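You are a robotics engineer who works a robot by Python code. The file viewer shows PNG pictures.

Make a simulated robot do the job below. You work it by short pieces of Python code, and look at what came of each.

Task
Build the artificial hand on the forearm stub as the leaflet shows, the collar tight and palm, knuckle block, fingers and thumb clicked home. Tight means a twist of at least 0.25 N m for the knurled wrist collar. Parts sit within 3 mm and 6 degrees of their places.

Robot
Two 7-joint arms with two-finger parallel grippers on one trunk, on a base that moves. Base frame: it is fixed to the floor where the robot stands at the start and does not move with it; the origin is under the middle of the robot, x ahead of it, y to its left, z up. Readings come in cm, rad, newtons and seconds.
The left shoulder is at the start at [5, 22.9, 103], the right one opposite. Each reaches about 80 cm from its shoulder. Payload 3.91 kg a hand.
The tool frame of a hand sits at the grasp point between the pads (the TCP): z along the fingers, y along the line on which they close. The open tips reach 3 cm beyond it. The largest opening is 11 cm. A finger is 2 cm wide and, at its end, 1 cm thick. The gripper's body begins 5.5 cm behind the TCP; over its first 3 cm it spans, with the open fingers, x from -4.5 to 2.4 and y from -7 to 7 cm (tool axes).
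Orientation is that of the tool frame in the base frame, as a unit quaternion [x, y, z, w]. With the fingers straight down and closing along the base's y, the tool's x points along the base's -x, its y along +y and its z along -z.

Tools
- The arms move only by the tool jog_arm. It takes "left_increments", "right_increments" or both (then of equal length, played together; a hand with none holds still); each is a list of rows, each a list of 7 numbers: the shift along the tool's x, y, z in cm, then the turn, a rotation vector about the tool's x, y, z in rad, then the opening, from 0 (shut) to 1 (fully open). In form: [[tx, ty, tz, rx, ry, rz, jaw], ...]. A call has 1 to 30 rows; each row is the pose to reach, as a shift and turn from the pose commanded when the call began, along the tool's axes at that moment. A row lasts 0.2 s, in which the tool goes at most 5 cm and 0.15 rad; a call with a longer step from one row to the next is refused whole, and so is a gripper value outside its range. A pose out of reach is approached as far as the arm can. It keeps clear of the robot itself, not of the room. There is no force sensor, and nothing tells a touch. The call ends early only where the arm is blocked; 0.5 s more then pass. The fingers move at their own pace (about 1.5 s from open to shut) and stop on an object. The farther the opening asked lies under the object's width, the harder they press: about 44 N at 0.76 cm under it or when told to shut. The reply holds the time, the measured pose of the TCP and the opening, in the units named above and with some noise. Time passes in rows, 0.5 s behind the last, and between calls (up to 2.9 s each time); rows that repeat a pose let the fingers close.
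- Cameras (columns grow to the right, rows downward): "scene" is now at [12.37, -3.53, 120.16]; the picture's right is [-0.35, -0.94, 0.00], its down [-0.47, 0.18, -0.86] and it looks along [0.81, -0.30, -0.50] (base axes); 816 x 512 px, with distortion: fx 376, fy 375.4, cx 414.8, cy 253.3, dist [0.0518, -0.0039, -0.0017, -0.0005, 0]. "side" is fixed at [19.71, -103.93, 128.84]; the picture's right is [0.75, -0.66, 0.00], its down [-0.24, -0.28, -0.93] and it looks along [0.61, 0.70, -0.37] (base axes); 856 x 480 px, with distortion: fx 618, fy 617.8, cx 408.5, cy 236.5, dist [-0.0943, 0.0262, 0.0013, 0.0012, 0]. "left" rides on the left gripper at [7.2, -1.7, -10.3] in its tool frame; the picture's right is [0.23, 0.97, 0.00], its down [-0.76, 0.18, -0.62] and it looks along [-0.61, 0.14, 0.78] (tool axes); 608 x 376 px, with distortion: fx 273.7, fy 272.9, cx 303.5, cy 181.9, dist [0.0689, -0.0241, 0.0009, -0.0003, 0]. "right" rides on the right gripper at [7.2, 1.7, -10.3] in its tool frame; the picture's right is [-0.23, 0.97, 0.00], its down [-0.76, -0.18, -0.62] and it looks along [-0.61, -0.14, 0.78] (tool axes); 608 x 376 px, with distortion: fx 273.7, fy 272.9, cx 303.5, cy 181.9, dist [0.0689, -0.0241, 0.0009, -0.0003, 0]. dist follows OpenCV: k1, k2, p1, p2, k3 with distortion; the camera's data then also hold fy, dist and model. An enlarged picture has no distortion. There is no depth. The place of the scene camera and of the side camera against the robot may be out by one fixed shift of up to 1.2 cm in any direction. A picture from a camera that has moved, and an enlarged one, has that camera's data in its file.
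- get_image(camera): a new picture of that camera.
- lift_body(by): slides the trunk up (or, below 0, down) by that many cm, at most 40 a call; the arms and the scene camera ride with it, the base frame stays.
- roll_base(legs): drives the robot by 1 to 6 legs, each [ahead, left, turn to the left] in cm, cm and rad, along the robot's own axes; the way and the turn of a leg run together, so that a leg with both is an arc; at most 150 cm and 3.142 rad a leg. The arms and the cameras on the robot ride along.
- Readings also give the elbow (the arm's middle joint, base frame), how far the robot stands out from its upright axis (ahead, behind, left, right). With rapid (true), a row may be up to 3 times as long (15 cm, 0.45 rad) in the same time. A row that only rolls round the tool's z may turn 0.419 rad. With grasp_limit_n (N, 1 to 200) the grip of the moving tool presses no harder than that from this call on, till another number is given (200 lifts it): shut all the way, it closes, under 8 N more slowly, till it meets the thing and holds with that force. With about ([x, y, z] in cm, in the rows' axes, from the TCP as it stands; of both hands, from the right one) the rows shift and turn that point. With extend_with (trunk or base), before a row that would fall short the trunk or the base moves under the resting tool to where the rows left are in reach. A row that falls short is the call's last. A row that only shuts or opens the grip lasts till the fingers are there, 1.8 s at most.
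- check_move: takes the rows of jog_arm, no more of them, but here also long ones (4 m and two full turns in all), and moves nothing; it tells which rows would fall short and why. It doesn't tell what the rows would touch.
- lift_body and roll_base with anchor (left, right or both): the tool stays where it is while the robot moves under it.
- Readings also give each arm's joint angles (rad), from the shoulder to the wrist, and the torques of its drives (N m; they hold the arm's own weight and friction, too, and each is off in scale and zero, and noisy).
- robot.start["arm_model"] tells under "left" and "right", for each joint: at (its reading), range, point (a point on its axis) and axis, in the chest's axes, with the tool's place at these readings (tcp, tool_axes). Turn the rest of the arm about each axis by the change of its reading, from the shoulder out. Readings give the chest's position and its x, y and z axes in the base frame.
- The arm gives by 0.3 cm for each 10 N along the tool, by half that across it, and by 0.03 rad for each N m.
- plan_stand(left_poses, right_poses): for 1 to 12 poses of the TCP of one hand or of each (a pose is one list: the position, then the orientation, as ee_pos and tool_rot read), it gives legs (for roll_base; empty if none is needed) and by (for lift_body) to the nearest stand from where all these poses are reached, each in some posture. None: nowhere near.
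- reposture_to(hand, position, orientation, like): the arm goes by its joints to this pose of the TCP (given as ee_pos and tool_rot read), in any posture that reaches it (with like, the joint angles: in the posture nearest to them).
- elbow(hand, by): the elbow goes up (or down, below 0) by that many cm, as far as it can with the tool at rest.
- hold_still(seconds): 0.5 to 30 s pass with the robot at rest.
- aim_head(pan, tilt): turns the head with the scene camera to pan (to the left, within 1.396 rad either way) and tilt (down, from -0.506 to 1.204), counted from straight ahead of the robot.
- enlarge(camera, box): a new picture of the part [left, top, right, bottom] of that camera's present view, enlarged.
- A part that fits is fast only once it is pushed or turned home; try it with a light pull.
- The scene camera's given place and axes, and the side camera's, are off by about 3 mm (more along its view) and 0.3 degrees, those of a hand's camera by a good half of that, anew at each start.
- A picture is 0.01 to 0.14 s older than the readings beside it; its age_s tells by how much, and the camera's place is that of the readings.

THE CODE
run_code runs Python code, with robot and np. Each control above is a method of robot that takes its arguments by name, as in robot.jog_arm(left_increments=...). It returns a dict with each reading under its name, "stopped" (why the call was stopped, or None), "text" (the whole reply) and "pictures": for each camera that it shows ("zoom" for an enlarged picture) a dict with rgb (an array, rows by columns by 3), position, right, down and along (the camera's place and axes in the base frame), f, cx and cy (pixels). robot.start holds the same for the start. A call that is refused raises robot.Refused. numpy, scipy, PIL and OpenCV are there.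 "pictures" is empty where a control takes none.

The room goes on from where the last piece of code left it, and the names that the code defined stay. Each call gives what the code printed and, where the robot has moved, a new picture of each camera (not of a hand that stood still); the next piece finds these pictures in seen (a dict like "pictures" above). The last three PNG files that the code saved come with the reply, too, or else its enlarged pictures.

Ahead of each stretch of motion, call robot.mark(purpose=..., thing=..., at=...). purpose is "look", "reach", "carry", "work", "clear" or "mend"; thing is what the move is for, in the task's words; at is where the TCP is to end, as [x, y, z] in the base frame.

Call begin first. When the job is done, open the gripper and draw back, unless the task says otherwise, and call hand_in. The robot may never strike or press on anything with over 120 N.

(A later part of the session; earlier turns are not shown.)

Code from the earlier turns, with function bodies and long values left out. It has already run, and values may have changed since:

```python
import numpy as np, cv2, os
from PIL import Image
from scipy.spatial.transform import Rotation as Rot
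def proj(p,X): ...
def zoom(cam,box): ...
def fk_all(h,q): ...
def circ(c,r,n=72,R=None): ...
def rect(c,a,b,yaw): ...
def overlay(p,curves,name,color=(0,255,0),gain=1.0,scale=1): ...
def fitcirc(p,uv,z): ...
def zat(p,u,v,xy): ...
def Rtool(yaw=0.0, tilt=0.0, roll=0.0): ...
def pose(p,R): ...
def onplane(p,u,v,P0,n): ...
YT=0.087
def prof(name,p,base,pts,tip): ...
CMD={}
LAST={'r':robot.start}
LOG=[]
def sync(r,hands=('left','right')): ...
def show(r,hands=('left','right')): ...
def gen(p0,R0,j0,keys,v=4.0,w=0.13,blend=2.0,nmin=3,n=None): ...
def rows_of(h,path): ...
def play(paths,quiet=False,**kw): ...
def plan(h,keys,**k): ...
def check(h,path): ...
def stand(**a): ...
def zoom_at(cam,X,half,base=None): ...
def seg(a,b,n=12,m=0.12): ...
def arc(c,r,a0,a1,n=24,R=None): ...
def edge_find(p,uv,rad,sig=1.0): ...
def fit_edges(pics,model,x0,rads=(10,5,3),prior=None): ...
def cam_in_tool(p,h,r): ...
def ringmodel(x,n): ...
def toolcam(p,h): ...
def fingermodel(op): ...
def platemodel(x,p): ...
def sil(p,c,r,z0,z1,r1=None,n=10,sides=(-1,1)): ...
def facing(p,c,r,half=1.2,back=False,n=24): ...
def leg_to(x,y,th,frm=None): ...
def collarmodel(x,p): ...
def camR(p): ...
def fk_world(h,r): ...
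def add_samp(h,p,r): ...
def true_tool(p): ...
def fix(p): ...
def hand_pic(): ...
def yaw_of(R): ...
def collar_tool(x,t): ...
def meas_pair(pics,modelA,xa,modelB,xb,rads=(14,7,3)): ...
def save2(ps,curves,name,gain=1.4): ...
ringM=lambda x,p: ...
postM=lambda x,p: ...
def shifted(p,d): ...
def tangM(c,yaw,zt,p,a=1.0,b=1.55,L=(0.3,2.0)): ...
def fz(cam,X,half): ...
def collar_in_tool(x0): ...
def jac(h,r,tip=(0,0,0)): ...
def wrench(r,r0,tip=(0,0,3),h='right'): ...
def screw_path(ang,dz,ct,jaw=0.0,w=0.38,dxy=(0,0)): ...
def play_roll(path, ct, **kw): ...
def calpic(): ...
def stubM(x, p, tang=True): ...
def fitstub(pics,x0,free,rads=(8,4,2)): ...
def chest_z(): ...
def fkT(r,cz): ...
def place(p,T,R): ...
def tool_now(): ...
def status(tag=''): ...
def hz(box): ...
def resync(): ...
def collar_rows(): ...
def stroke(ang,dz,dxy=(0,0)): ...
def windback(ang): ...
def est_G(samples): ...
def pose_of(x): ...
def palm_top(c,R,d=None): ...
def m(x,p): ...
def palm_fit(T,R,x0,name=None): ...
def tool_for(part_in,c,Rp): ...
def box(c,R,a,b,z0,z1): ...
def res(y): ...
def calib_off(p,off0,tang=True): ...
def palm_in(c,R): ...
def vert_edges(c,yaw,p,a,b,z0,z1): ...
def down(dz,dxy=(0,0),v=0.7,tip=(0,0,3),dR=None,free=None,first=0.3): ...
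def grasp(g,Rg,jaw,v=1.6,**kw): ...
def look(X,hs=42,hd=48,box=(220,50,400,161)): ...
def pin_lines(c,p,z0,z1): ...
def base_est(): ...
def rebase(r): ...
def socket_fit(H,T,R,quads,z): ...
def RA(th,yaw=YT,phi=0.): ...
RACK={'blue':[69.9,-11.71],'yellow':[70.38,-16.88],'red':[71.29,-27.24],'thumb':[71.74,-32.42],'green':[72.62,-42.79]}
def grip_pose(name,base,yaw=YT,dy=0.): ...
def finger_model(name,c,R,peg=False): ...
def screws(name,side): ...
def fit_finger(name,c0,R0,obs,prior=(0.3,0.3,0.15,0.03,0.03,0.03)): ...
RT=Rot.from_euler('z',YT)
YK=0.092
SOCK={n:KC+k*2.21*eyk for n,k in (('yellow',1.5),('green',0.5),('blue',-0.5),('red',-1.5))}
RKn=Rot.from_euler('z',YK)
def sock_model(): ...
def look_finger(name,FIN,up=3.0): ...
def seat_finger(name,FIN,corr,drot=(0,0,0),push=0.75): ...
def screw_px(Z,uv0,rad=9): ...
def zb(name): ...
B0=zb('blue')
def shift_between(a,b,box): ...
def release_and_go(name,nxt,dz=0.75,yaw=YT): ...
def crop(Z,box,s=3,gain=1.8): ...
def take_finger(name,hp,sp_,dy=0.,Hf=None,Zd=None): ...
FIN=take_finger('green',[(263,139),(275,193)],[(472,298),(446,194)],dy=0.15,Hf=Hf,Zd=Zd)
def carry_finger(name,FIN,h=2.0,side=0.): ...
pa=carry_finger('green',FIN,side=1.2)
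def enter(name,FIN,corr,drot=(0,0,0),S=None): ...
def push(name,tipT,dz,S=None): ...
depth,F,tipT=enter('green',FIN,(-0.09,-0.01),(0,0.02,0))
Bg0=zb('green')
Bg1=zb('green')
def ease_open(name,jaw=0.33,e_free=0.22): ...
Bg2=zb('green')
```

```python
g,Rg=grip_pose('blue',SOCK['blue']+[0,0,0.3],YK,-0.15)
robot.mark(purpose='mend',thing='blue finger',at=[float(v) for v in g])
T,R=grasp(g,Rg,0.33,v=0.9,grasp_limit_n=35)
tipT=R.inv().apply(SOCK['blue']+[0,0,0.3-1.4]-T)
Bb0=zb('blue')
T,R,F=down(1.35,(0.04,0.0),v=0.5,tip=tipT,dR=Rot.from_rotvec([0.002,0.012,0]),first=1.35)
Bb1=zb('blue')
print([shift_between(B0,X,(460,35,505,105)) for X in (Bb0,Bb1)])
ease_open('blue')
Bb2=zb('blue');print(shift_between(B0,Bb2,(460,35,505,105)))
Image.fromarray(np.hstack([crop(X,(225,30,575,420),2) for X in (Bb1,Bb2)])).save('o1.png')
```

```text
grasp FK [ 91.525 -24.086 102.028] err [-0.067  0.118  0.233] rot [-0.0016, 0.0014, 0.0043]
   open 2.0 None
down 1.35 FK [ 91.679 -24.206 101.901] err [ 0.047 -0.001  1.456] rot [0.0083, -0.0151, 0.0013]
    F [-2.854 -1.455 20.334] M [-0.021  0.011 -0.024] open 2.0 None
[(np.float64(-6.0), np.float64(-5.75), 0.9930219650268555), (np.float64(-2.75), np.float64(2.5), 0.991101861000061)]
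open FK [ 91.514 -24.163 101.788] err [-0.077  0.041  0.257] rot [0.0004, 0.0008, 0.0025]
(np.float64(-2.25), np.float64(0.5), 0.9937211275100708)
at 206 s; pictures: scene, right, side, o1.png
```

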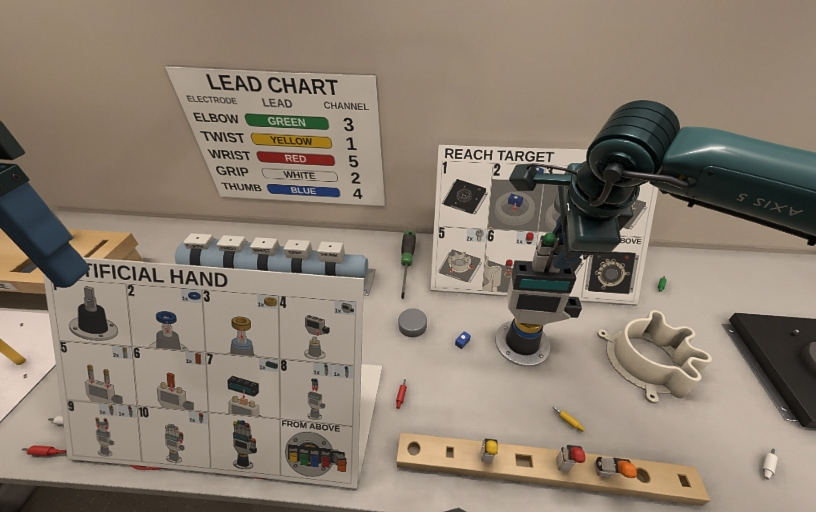

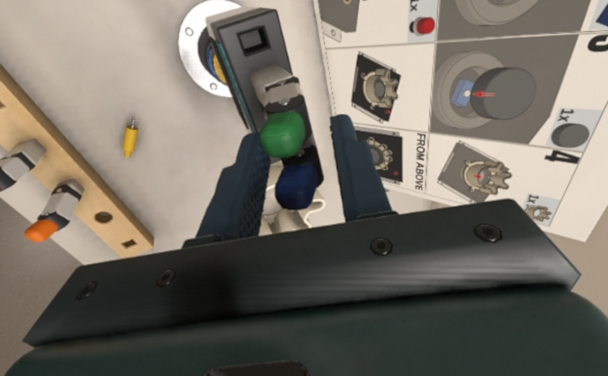

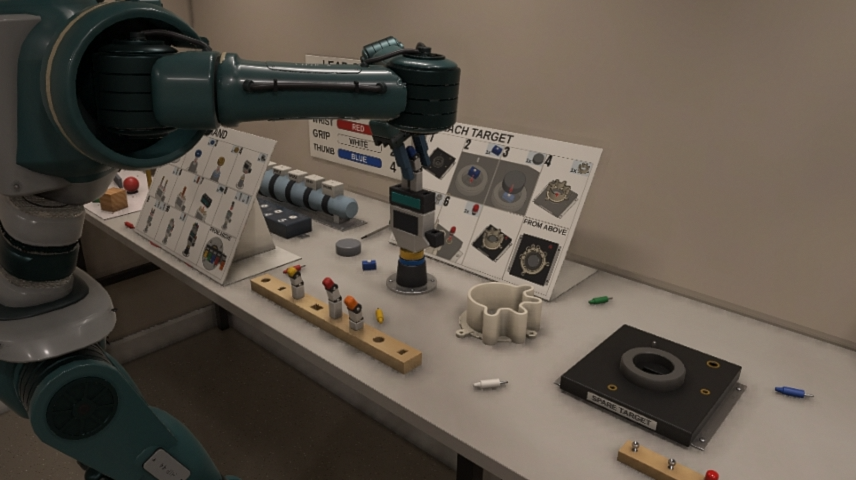

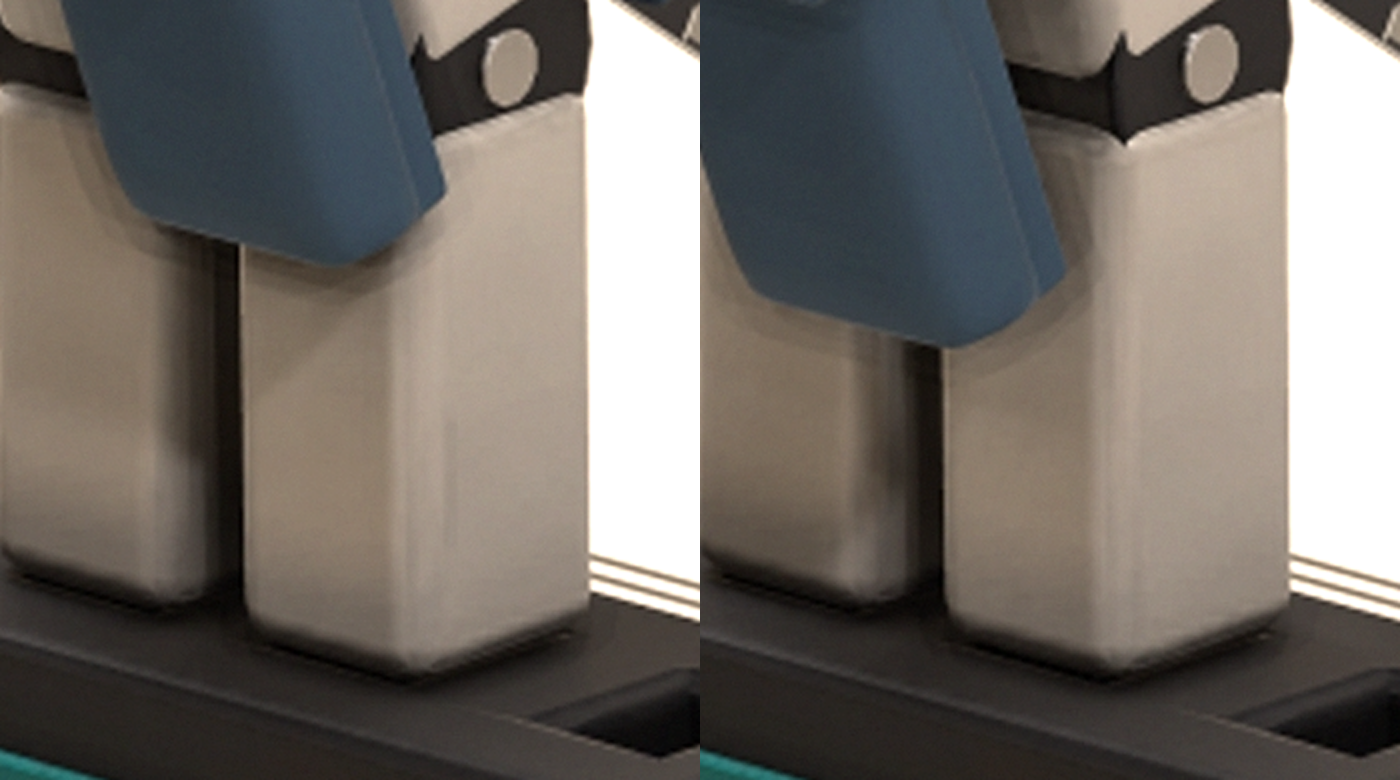

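```python
def leave_to(nxt,yaw=YT):
    p0,R0=CMD['right'];ax0=R0.apply([0,0,1])
    g,Rg=grip_pose(nxt,[*RACK[nxt],78.27],yaw);ax=Rg.apply([0,0,1])
    robot.mark(purpose='reach',thing=nxt+' finger',at=[float(v) for v in g])
    out=p0-8.5*ax0
    pa=plan('right',[(out,R0,0.33),(g-10*ax+[4,0,5],Rg,0.35),(g-9*ax,Rg,0.35),(g-2.0*ax,Rg,0.35)],blend=2.2)
    check('right',pa)
    r=play({'right':pa});T,R=status()
    Hf=hz([200,60,420,196]);Zd=fz('side',[*RACK[nxt],81.5],50)
    save2([Hf,Zd],[finger_model(nxt,np.array([*RACK[nxt],78.27]),RT)]*2,'o1.png',gain=1.5)
    save2([Hf,Zd],[[],[]],'o2.png',gain=1.5)
    return Hf,Zd
Hf,Zd=leave_to('yellow')
```

```text
right 14 rows: every row is in reach
t 209.2 stopped None base [34.98, -13.15, 0.09] chest [34.69, -13.22, 119.87]
right [ 68.6  -16.98  85.48] open 3.84 err [-0.022  0.053  0.079] rot [-0.001 -0.005 -0.001]
   q [ 1.201  0.489 -1.866  2.196 -2.496  1.506  0.278] tau [ 9.74  0.52  4.73  2.43 -0.53 -0.06  0.1 ] elbow [68.87, -46.15, 108.84]
 FK [ 68.589 -16.943  85.512] err [-0.034  0.09   0.111] rot [-0.0007, -0.0054, 0.0006]
at 209 s; pictures: scene, right, side, o1.png, o2.png
```

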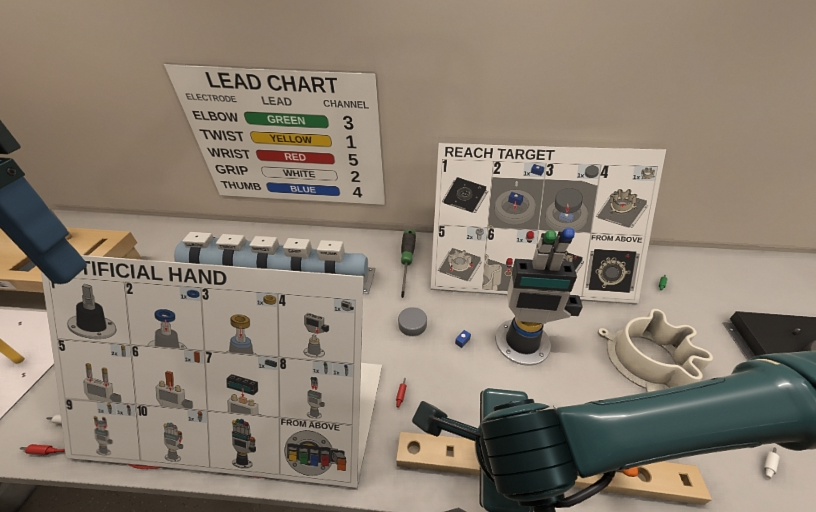

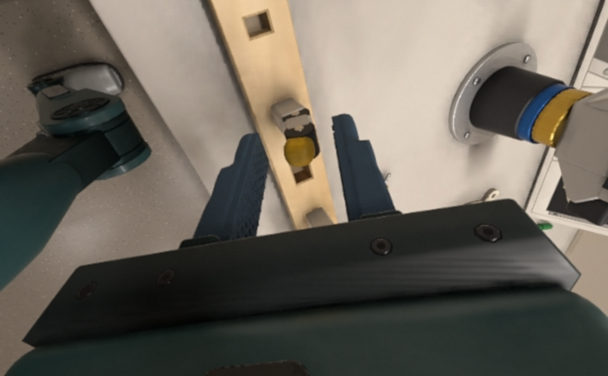

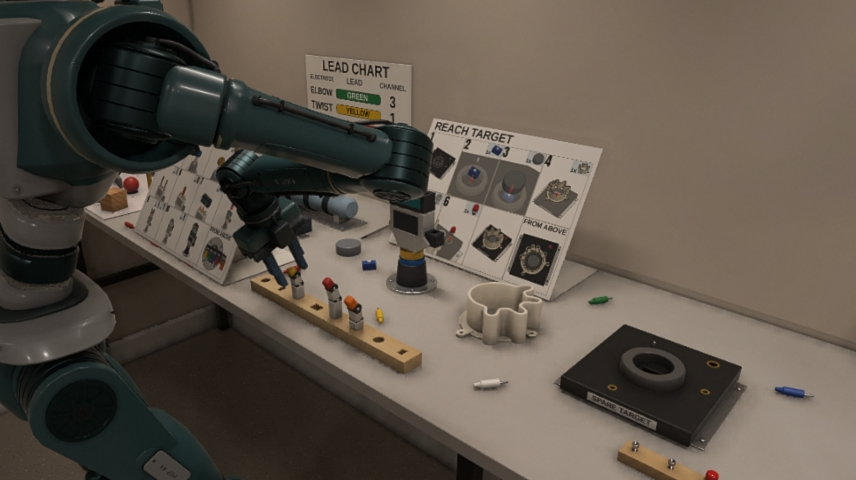

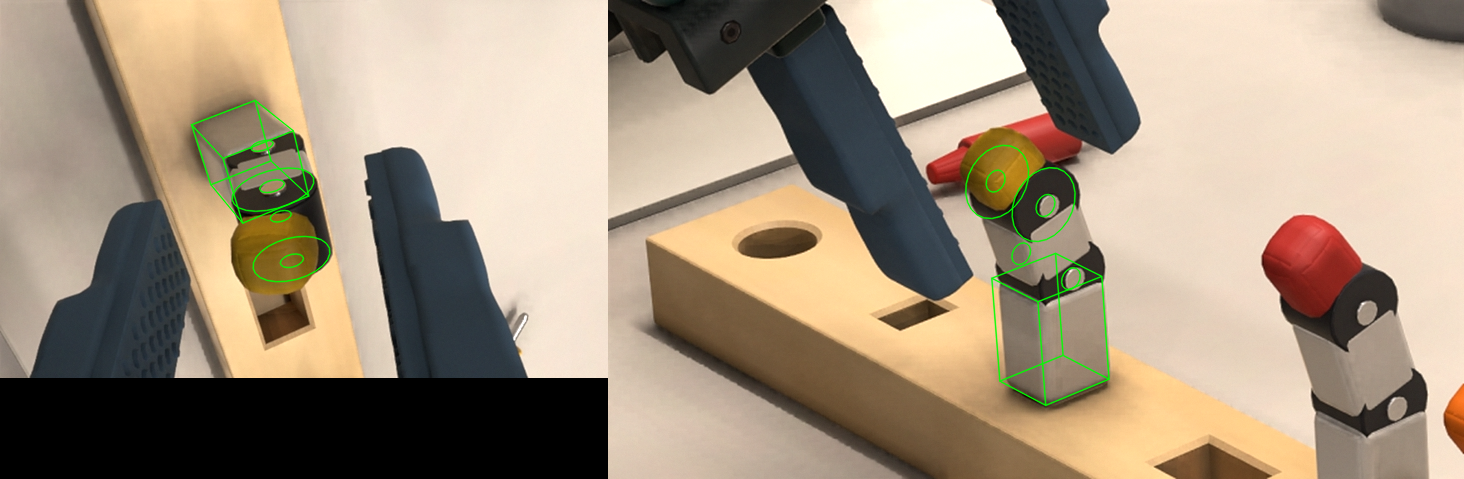

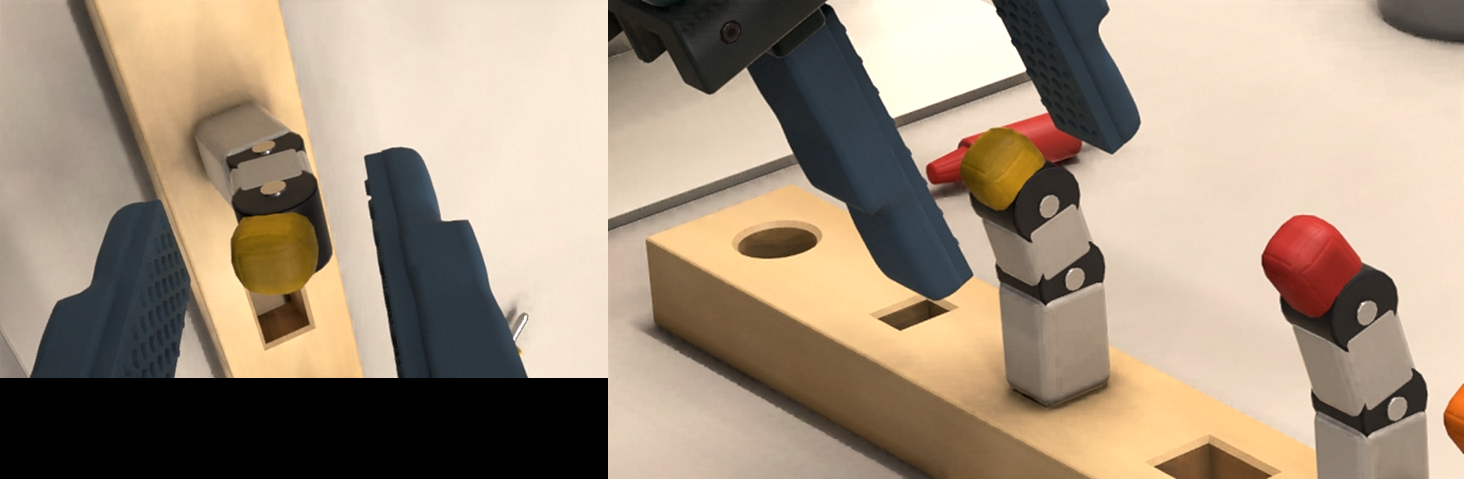

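```python
import inspect
FIN=take_finger('yellow',[(263,147),(273,188)],[(467,279),(441,206)],dy=0.2,Hf=Hf,Zd=Zd)
print(FIN[0],LAST['right_opening'] if isinstance(LAST,dict) and 'right_opening' in LAST else None)
```

```text
fit [ 0.045 -0.067 -0.018 -0.    -0.001  0.002] res [ 0.515  0.427  0.567 -0.204 -0.828  0.327 -0.351  0.211]
grasp FK [ 69.302 -16.804  83.675] err [-0.118  0.095  0.224] rot [-0.0008, -0.0021, 0.0007]
   open 1.88 None
[-0.236 -1.017  5.44 ] None
at 211 s; pictures: scene, right, side
```

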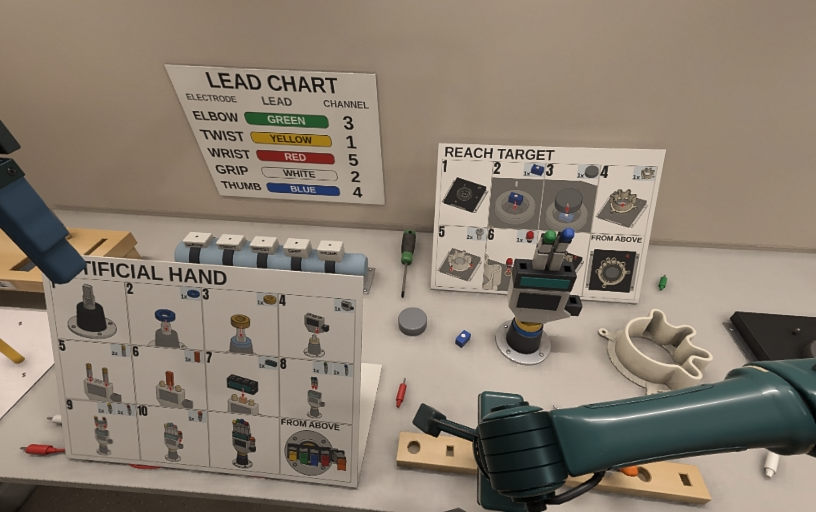

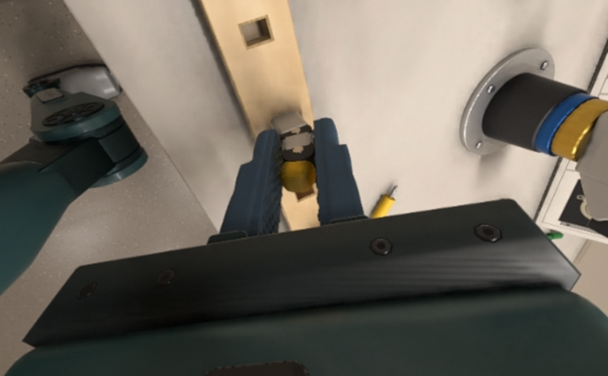

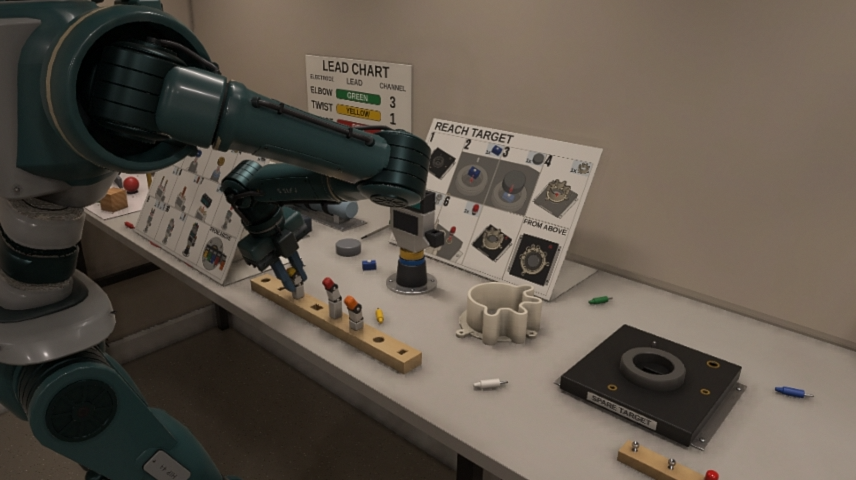

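```python
pa=carry_finger('yellow',FIN,side=1.2)
play({'right':pa});status();FREE=LOG[-1]
Zs,Zd,Zh,c,Rf=look_finger('yellow',FIN)
```

```text
right 14 rows: every row is in reach
t 214.5 stopped None base [34.98, -13.15, 0.09] chest [34.77, -13.14, 120.66]
right [ 90.77 -19.3  102.76] open 1.88 err [-0.258  0.061  0.187] rot [ 0.002 -0.004  0.008]
   q [ 1.522  0.534 -1.517  1.639 -1.96   1.424 -0.456] tau [13.89  0.57  6.37  0.05 -0.51 -0.35  0.1 ] elbow [70.88, -47.31, 119.18]
 FK [ 90.856 -19.196 102.695] err [-0.172  0.165  0.122] rot [0.0023, -0.005, 0.0055]
model offset [-0.137  0.187  0.728] [ 0.002 -0.005  0.005]
at 214 s; pictures: scene, right, side, o1.png, o2.png, o3.png
```

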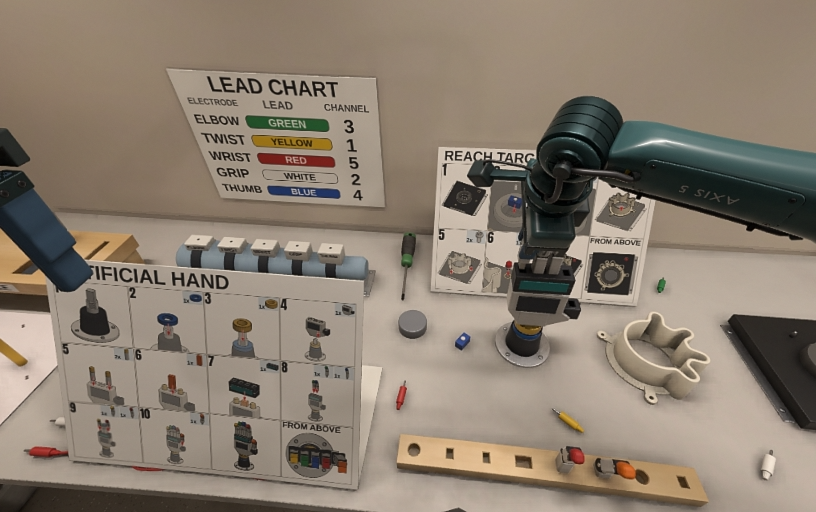

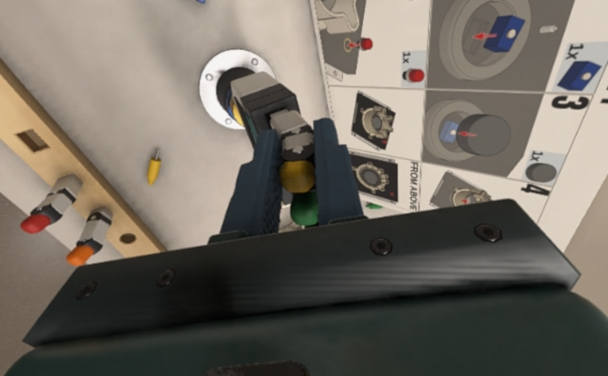

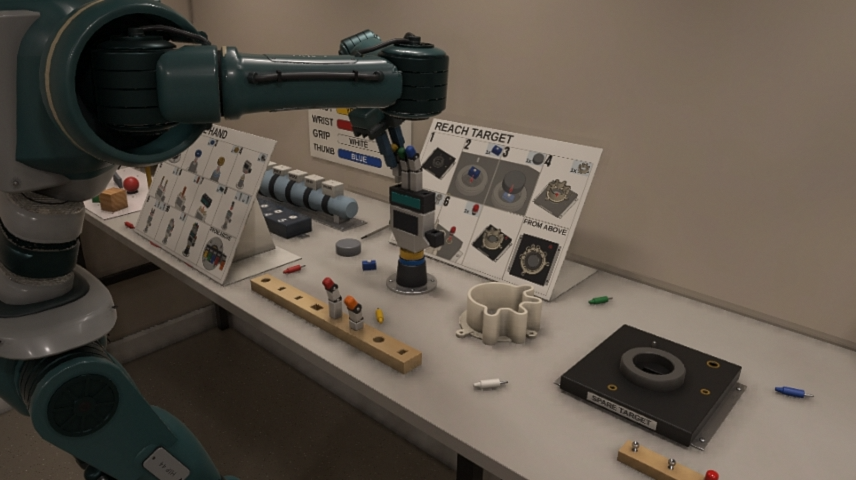

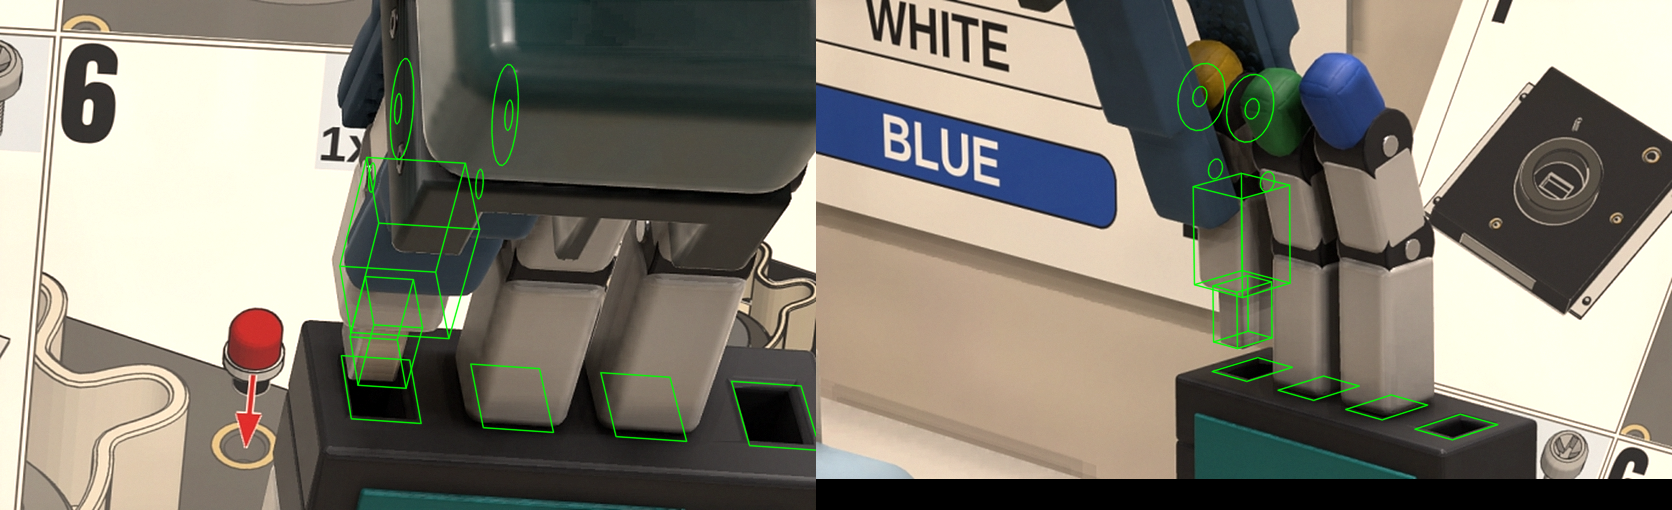

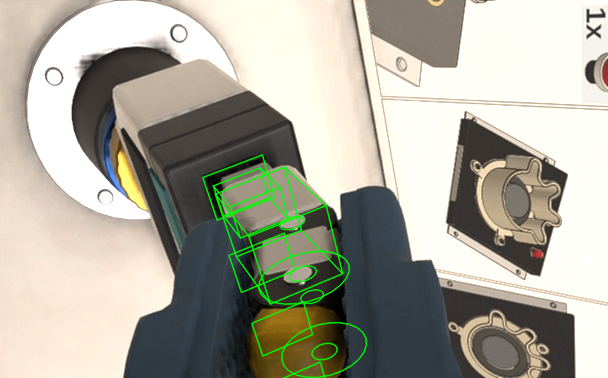

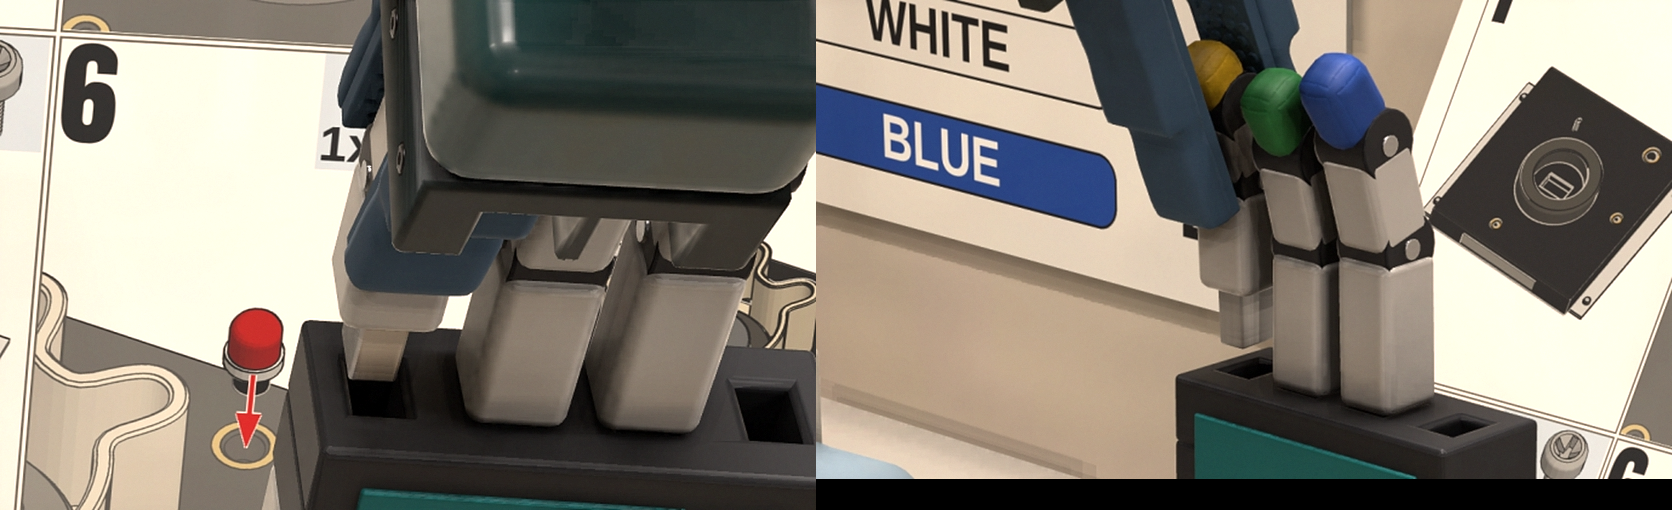

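```python
Z1=fz('scene',SOCK['yellow']+[0,0,0.9],16);Z2=fz('side',SOCK['yellow']+[0,0,0.9],20)
m=finger_model('yellow',c,Rf,True)+sock_model()
save2([Z1,Z2],[m,m],'o1.png',gain=2.0)
save2([Z1,Z2],[[],[]],'o2.png',gain=2.0)
for Z in (Z1,Z2):
    print(Z['f'],np.linalg.norm(np.array(Z['position'])-SOCK['yellow'])/Z['f'])
    P=[c+Rf.apply([sx*0.575,sy*0.385,-1.4]) for sx,sy in ((-1,1),(-1,-1),(1,-1),(1,1))]
    print('peg',[np.round(proj(Z,p),1) for p in P])
    P=[SOCK['yellow']+RKn.apply([sx*0.79,sy*0.585,0]) for sx,sy in ((-1,1),(-1,-1),(1,-1),(1,1))]
    print('sock',[np.round(proj(Z,p),1) for p in P])
```

```text
6006.0 0.010222508070207605
peg [array([[365. , 320.7]]), array([[445.9, 325.9]]), array([[431.2, 244.5]]), array([[351.4, 239.4]])]
sock [array([[351.9, 381.2]]), array([[474.2, 389.4]]), array([[454.3, 278.3]]), array([[334.4, 270.3]])]
8849.3 0.013135104188427504
peg [array([[372.5, 260.8]]), array([[414.9, 272.6]]), array([[476.1, 253.5]]), array([[433.7, 241.9]])]
sock [array([[367.8, 315.6]]), array([[431.8, 333.8]]), array([[516. , 307.8]]), array([[452. , 289.9]])]
at 214 s; pictures: o1.png, o2.png
```

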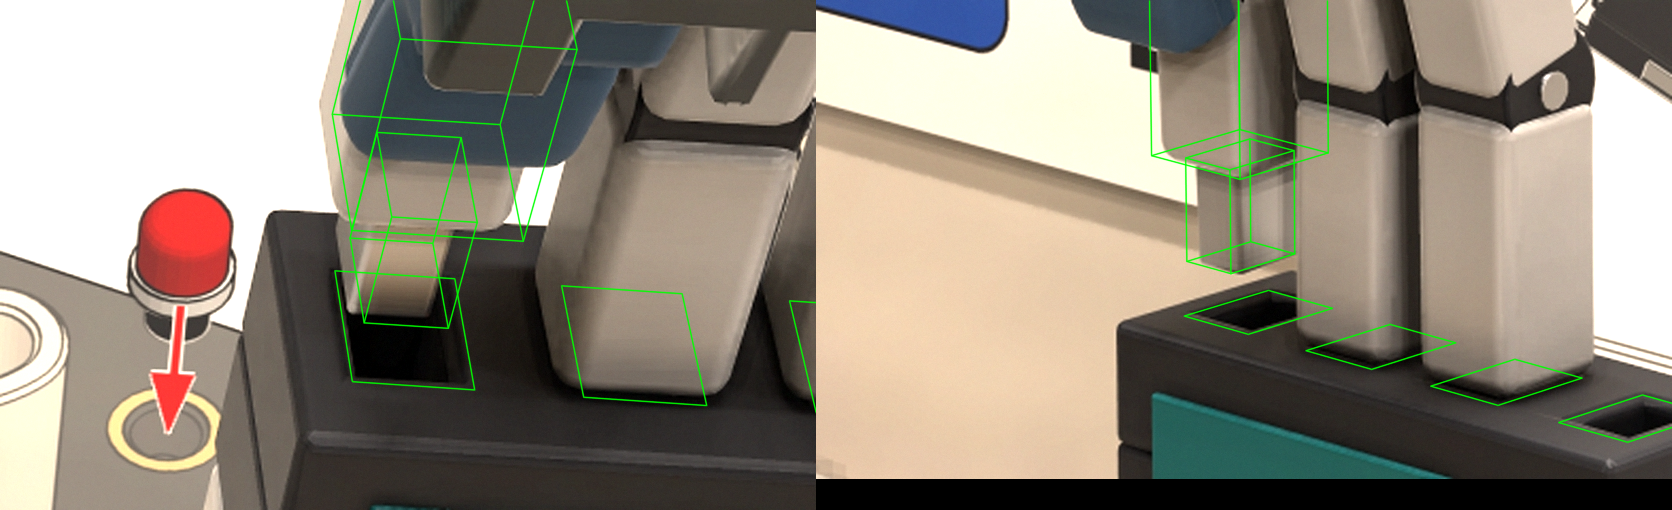

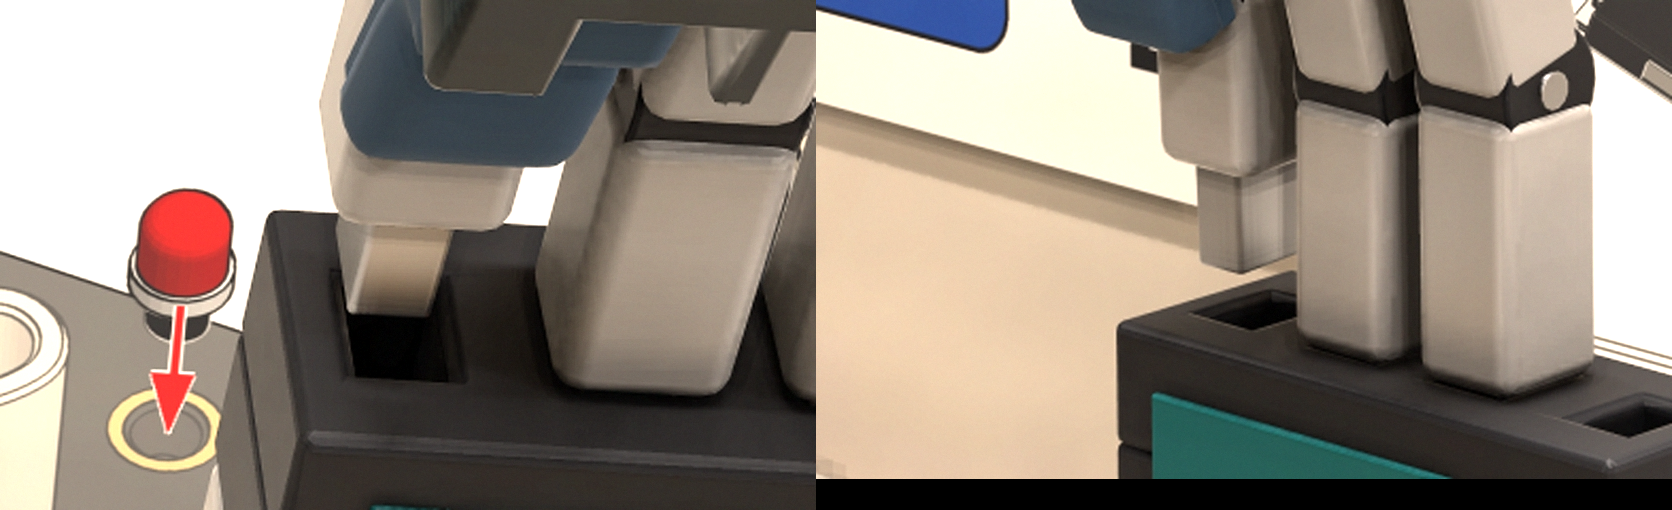

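```python
depth,F,tipT=enter('yellow',FIN,(-0.04,-0.22),(-0.002,0.02,-0.005))
B0=zb('yellow');save2([B0,fz('scene',SOCK['yellow']+[0,0,0.9],16)],[[],[]],'o1.png',gain=2.0)
```

```text
down 1.53 FK [ 91.005 -19.489 101.37 ] err [-0.119  0.073  0.325] rot [-0.0002, -0.0053, 0.0005]
    F [1.347 0.016 3.216] M [-0.008  0.006  0.01 ] open 1.89 None
   depth 0.6180218933843378 tip [-0.123 -0.147 -0.618]
at 216 s; pictures: scene, right, side, o1.png
```

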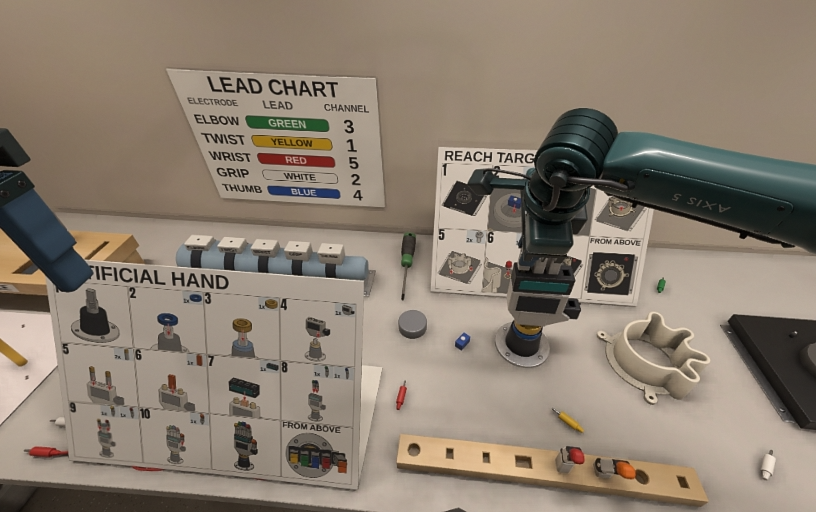

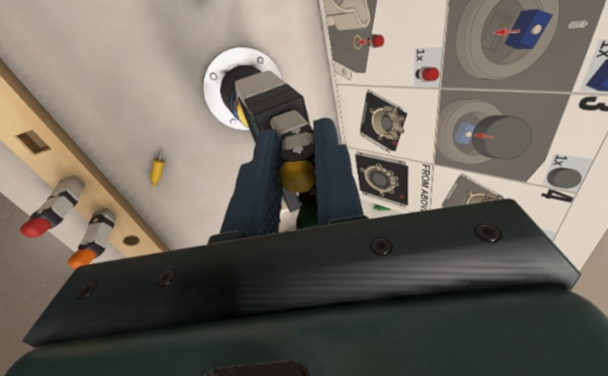

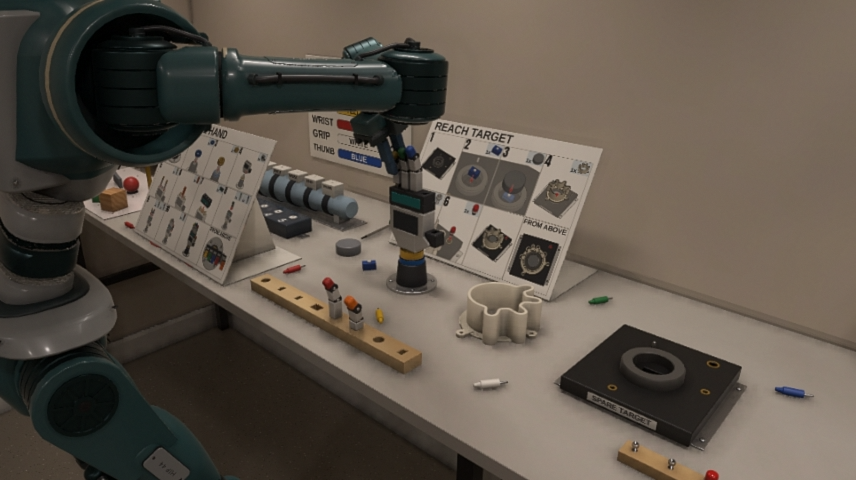

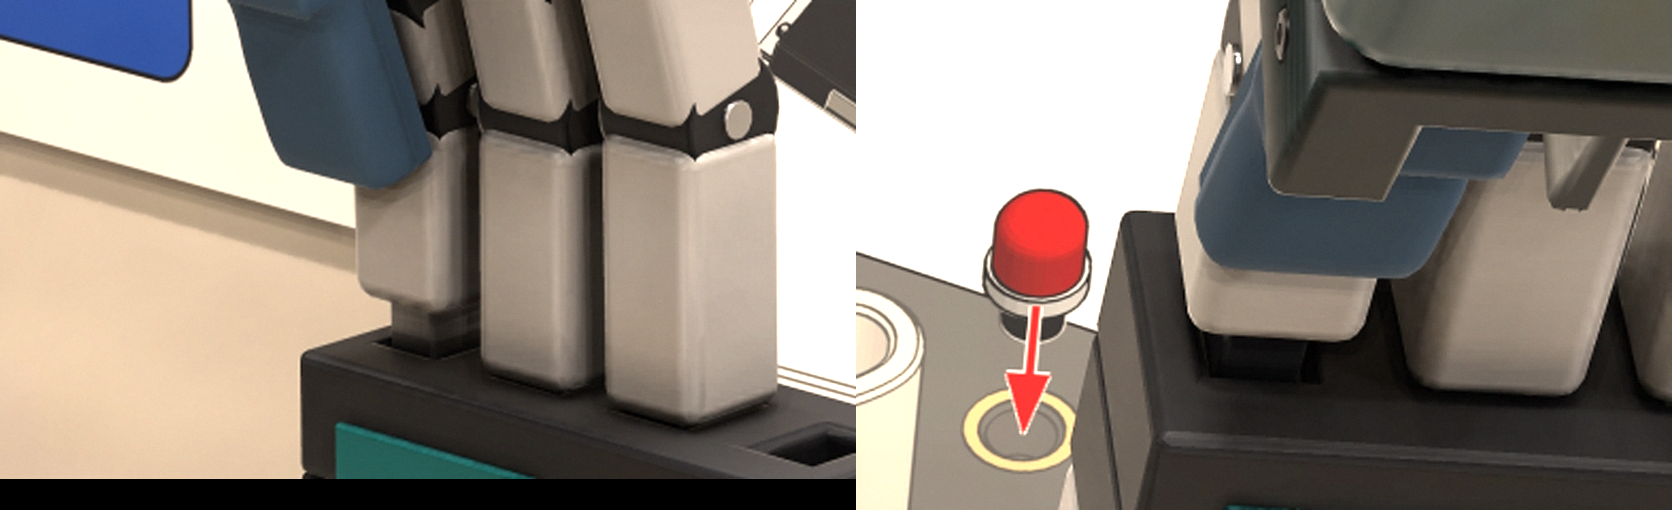

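```python
d,F=push('yellow',tipT,1.2-depth+1.6)
B1=zb('yellow');save2([B0,B1],[[],[]],'o1.png',gain=2.0)
```

```text
down 2.18 FK [ 91.291 -19.402 100.779] err [0.127 0.16  1.916] rot [-0.0026, -0.0225, 0.0014]
    F [-2.198 -3.202 27.719] M [0.107 0.019 0.065] open 1.88 None
   depth 1.2033917749141096
at 217 s; pictures: scene, right, side, o1.png
```

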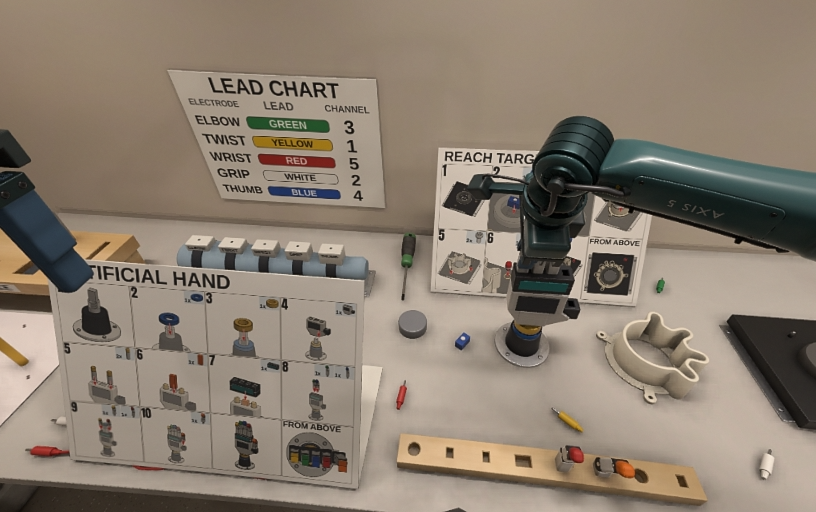

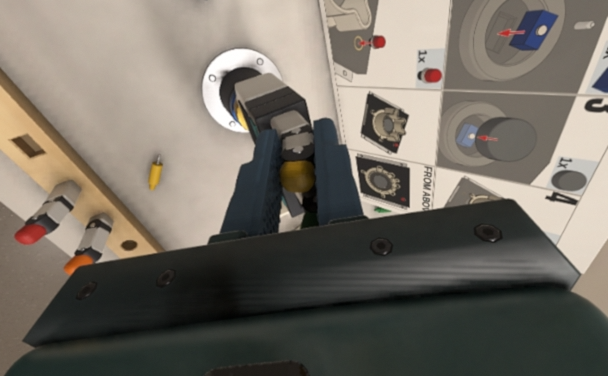

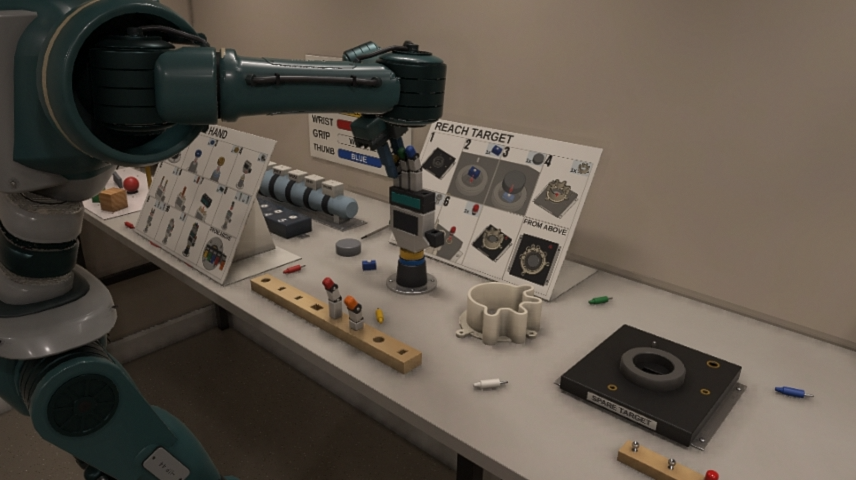

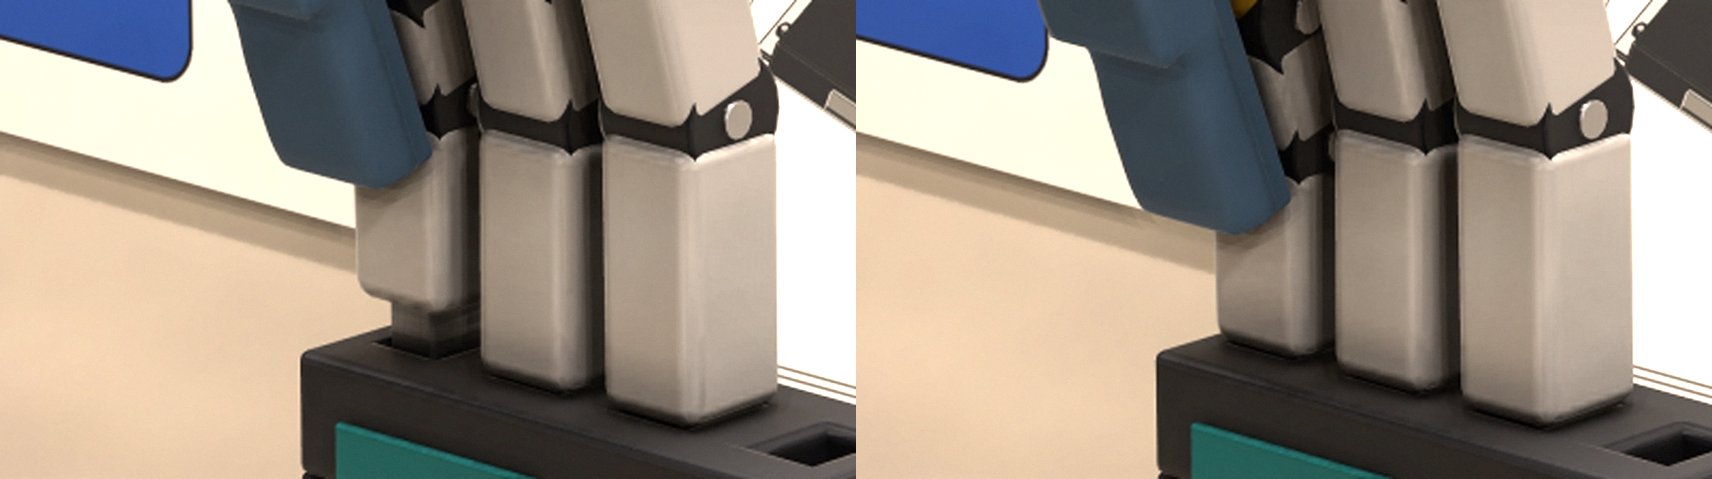

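```python
ease_open('yellow')
Hf,Zd=leave_to('red')
B2=zb('yellow');save2([B1,B2],[[],[]],'o3.png',gain=2.0)
```

```text
open FK [ 91.052 -19.492 100.581] err [-0.073  0.07   0.172] rot [-0.0033, 0.0002, 0.0003]
right 13 rows: right hand would fall short: row 10 (row 10: joint 4 at its end (1 is at the shoulder); short by 4.0 cm and 0.0 rad; another posture of the arm reaches the last pose; with extend_with the robot looks for a place from which the rows are in reach)
t 221.0 stopped None base [34.98, -13.15, 0.09] chest [34.9, -13.18, 120.7]
right [ 69.76 -27.49  97.45] open 3.77 err [ 0.195 -0.1   11.306] rot [ 0.003 -0.     0.001]
   q [ 1.363  0.97  -1.625  2.512 -2.206  1.527 -0.005] tau [ 8.48  1.01  4.43  0.79 -0.39 -0.15  0.03] elbow [62.85, -58.46, 116.72]
 FK [ 69.694 -27.501  97.42 ] err [ 0.129 -0.111 11.275] rot [0.0015, 0.001, 0.0023]
at 221 s; pictures: scene, right, side, o1.png, o2.png, o3.png
```

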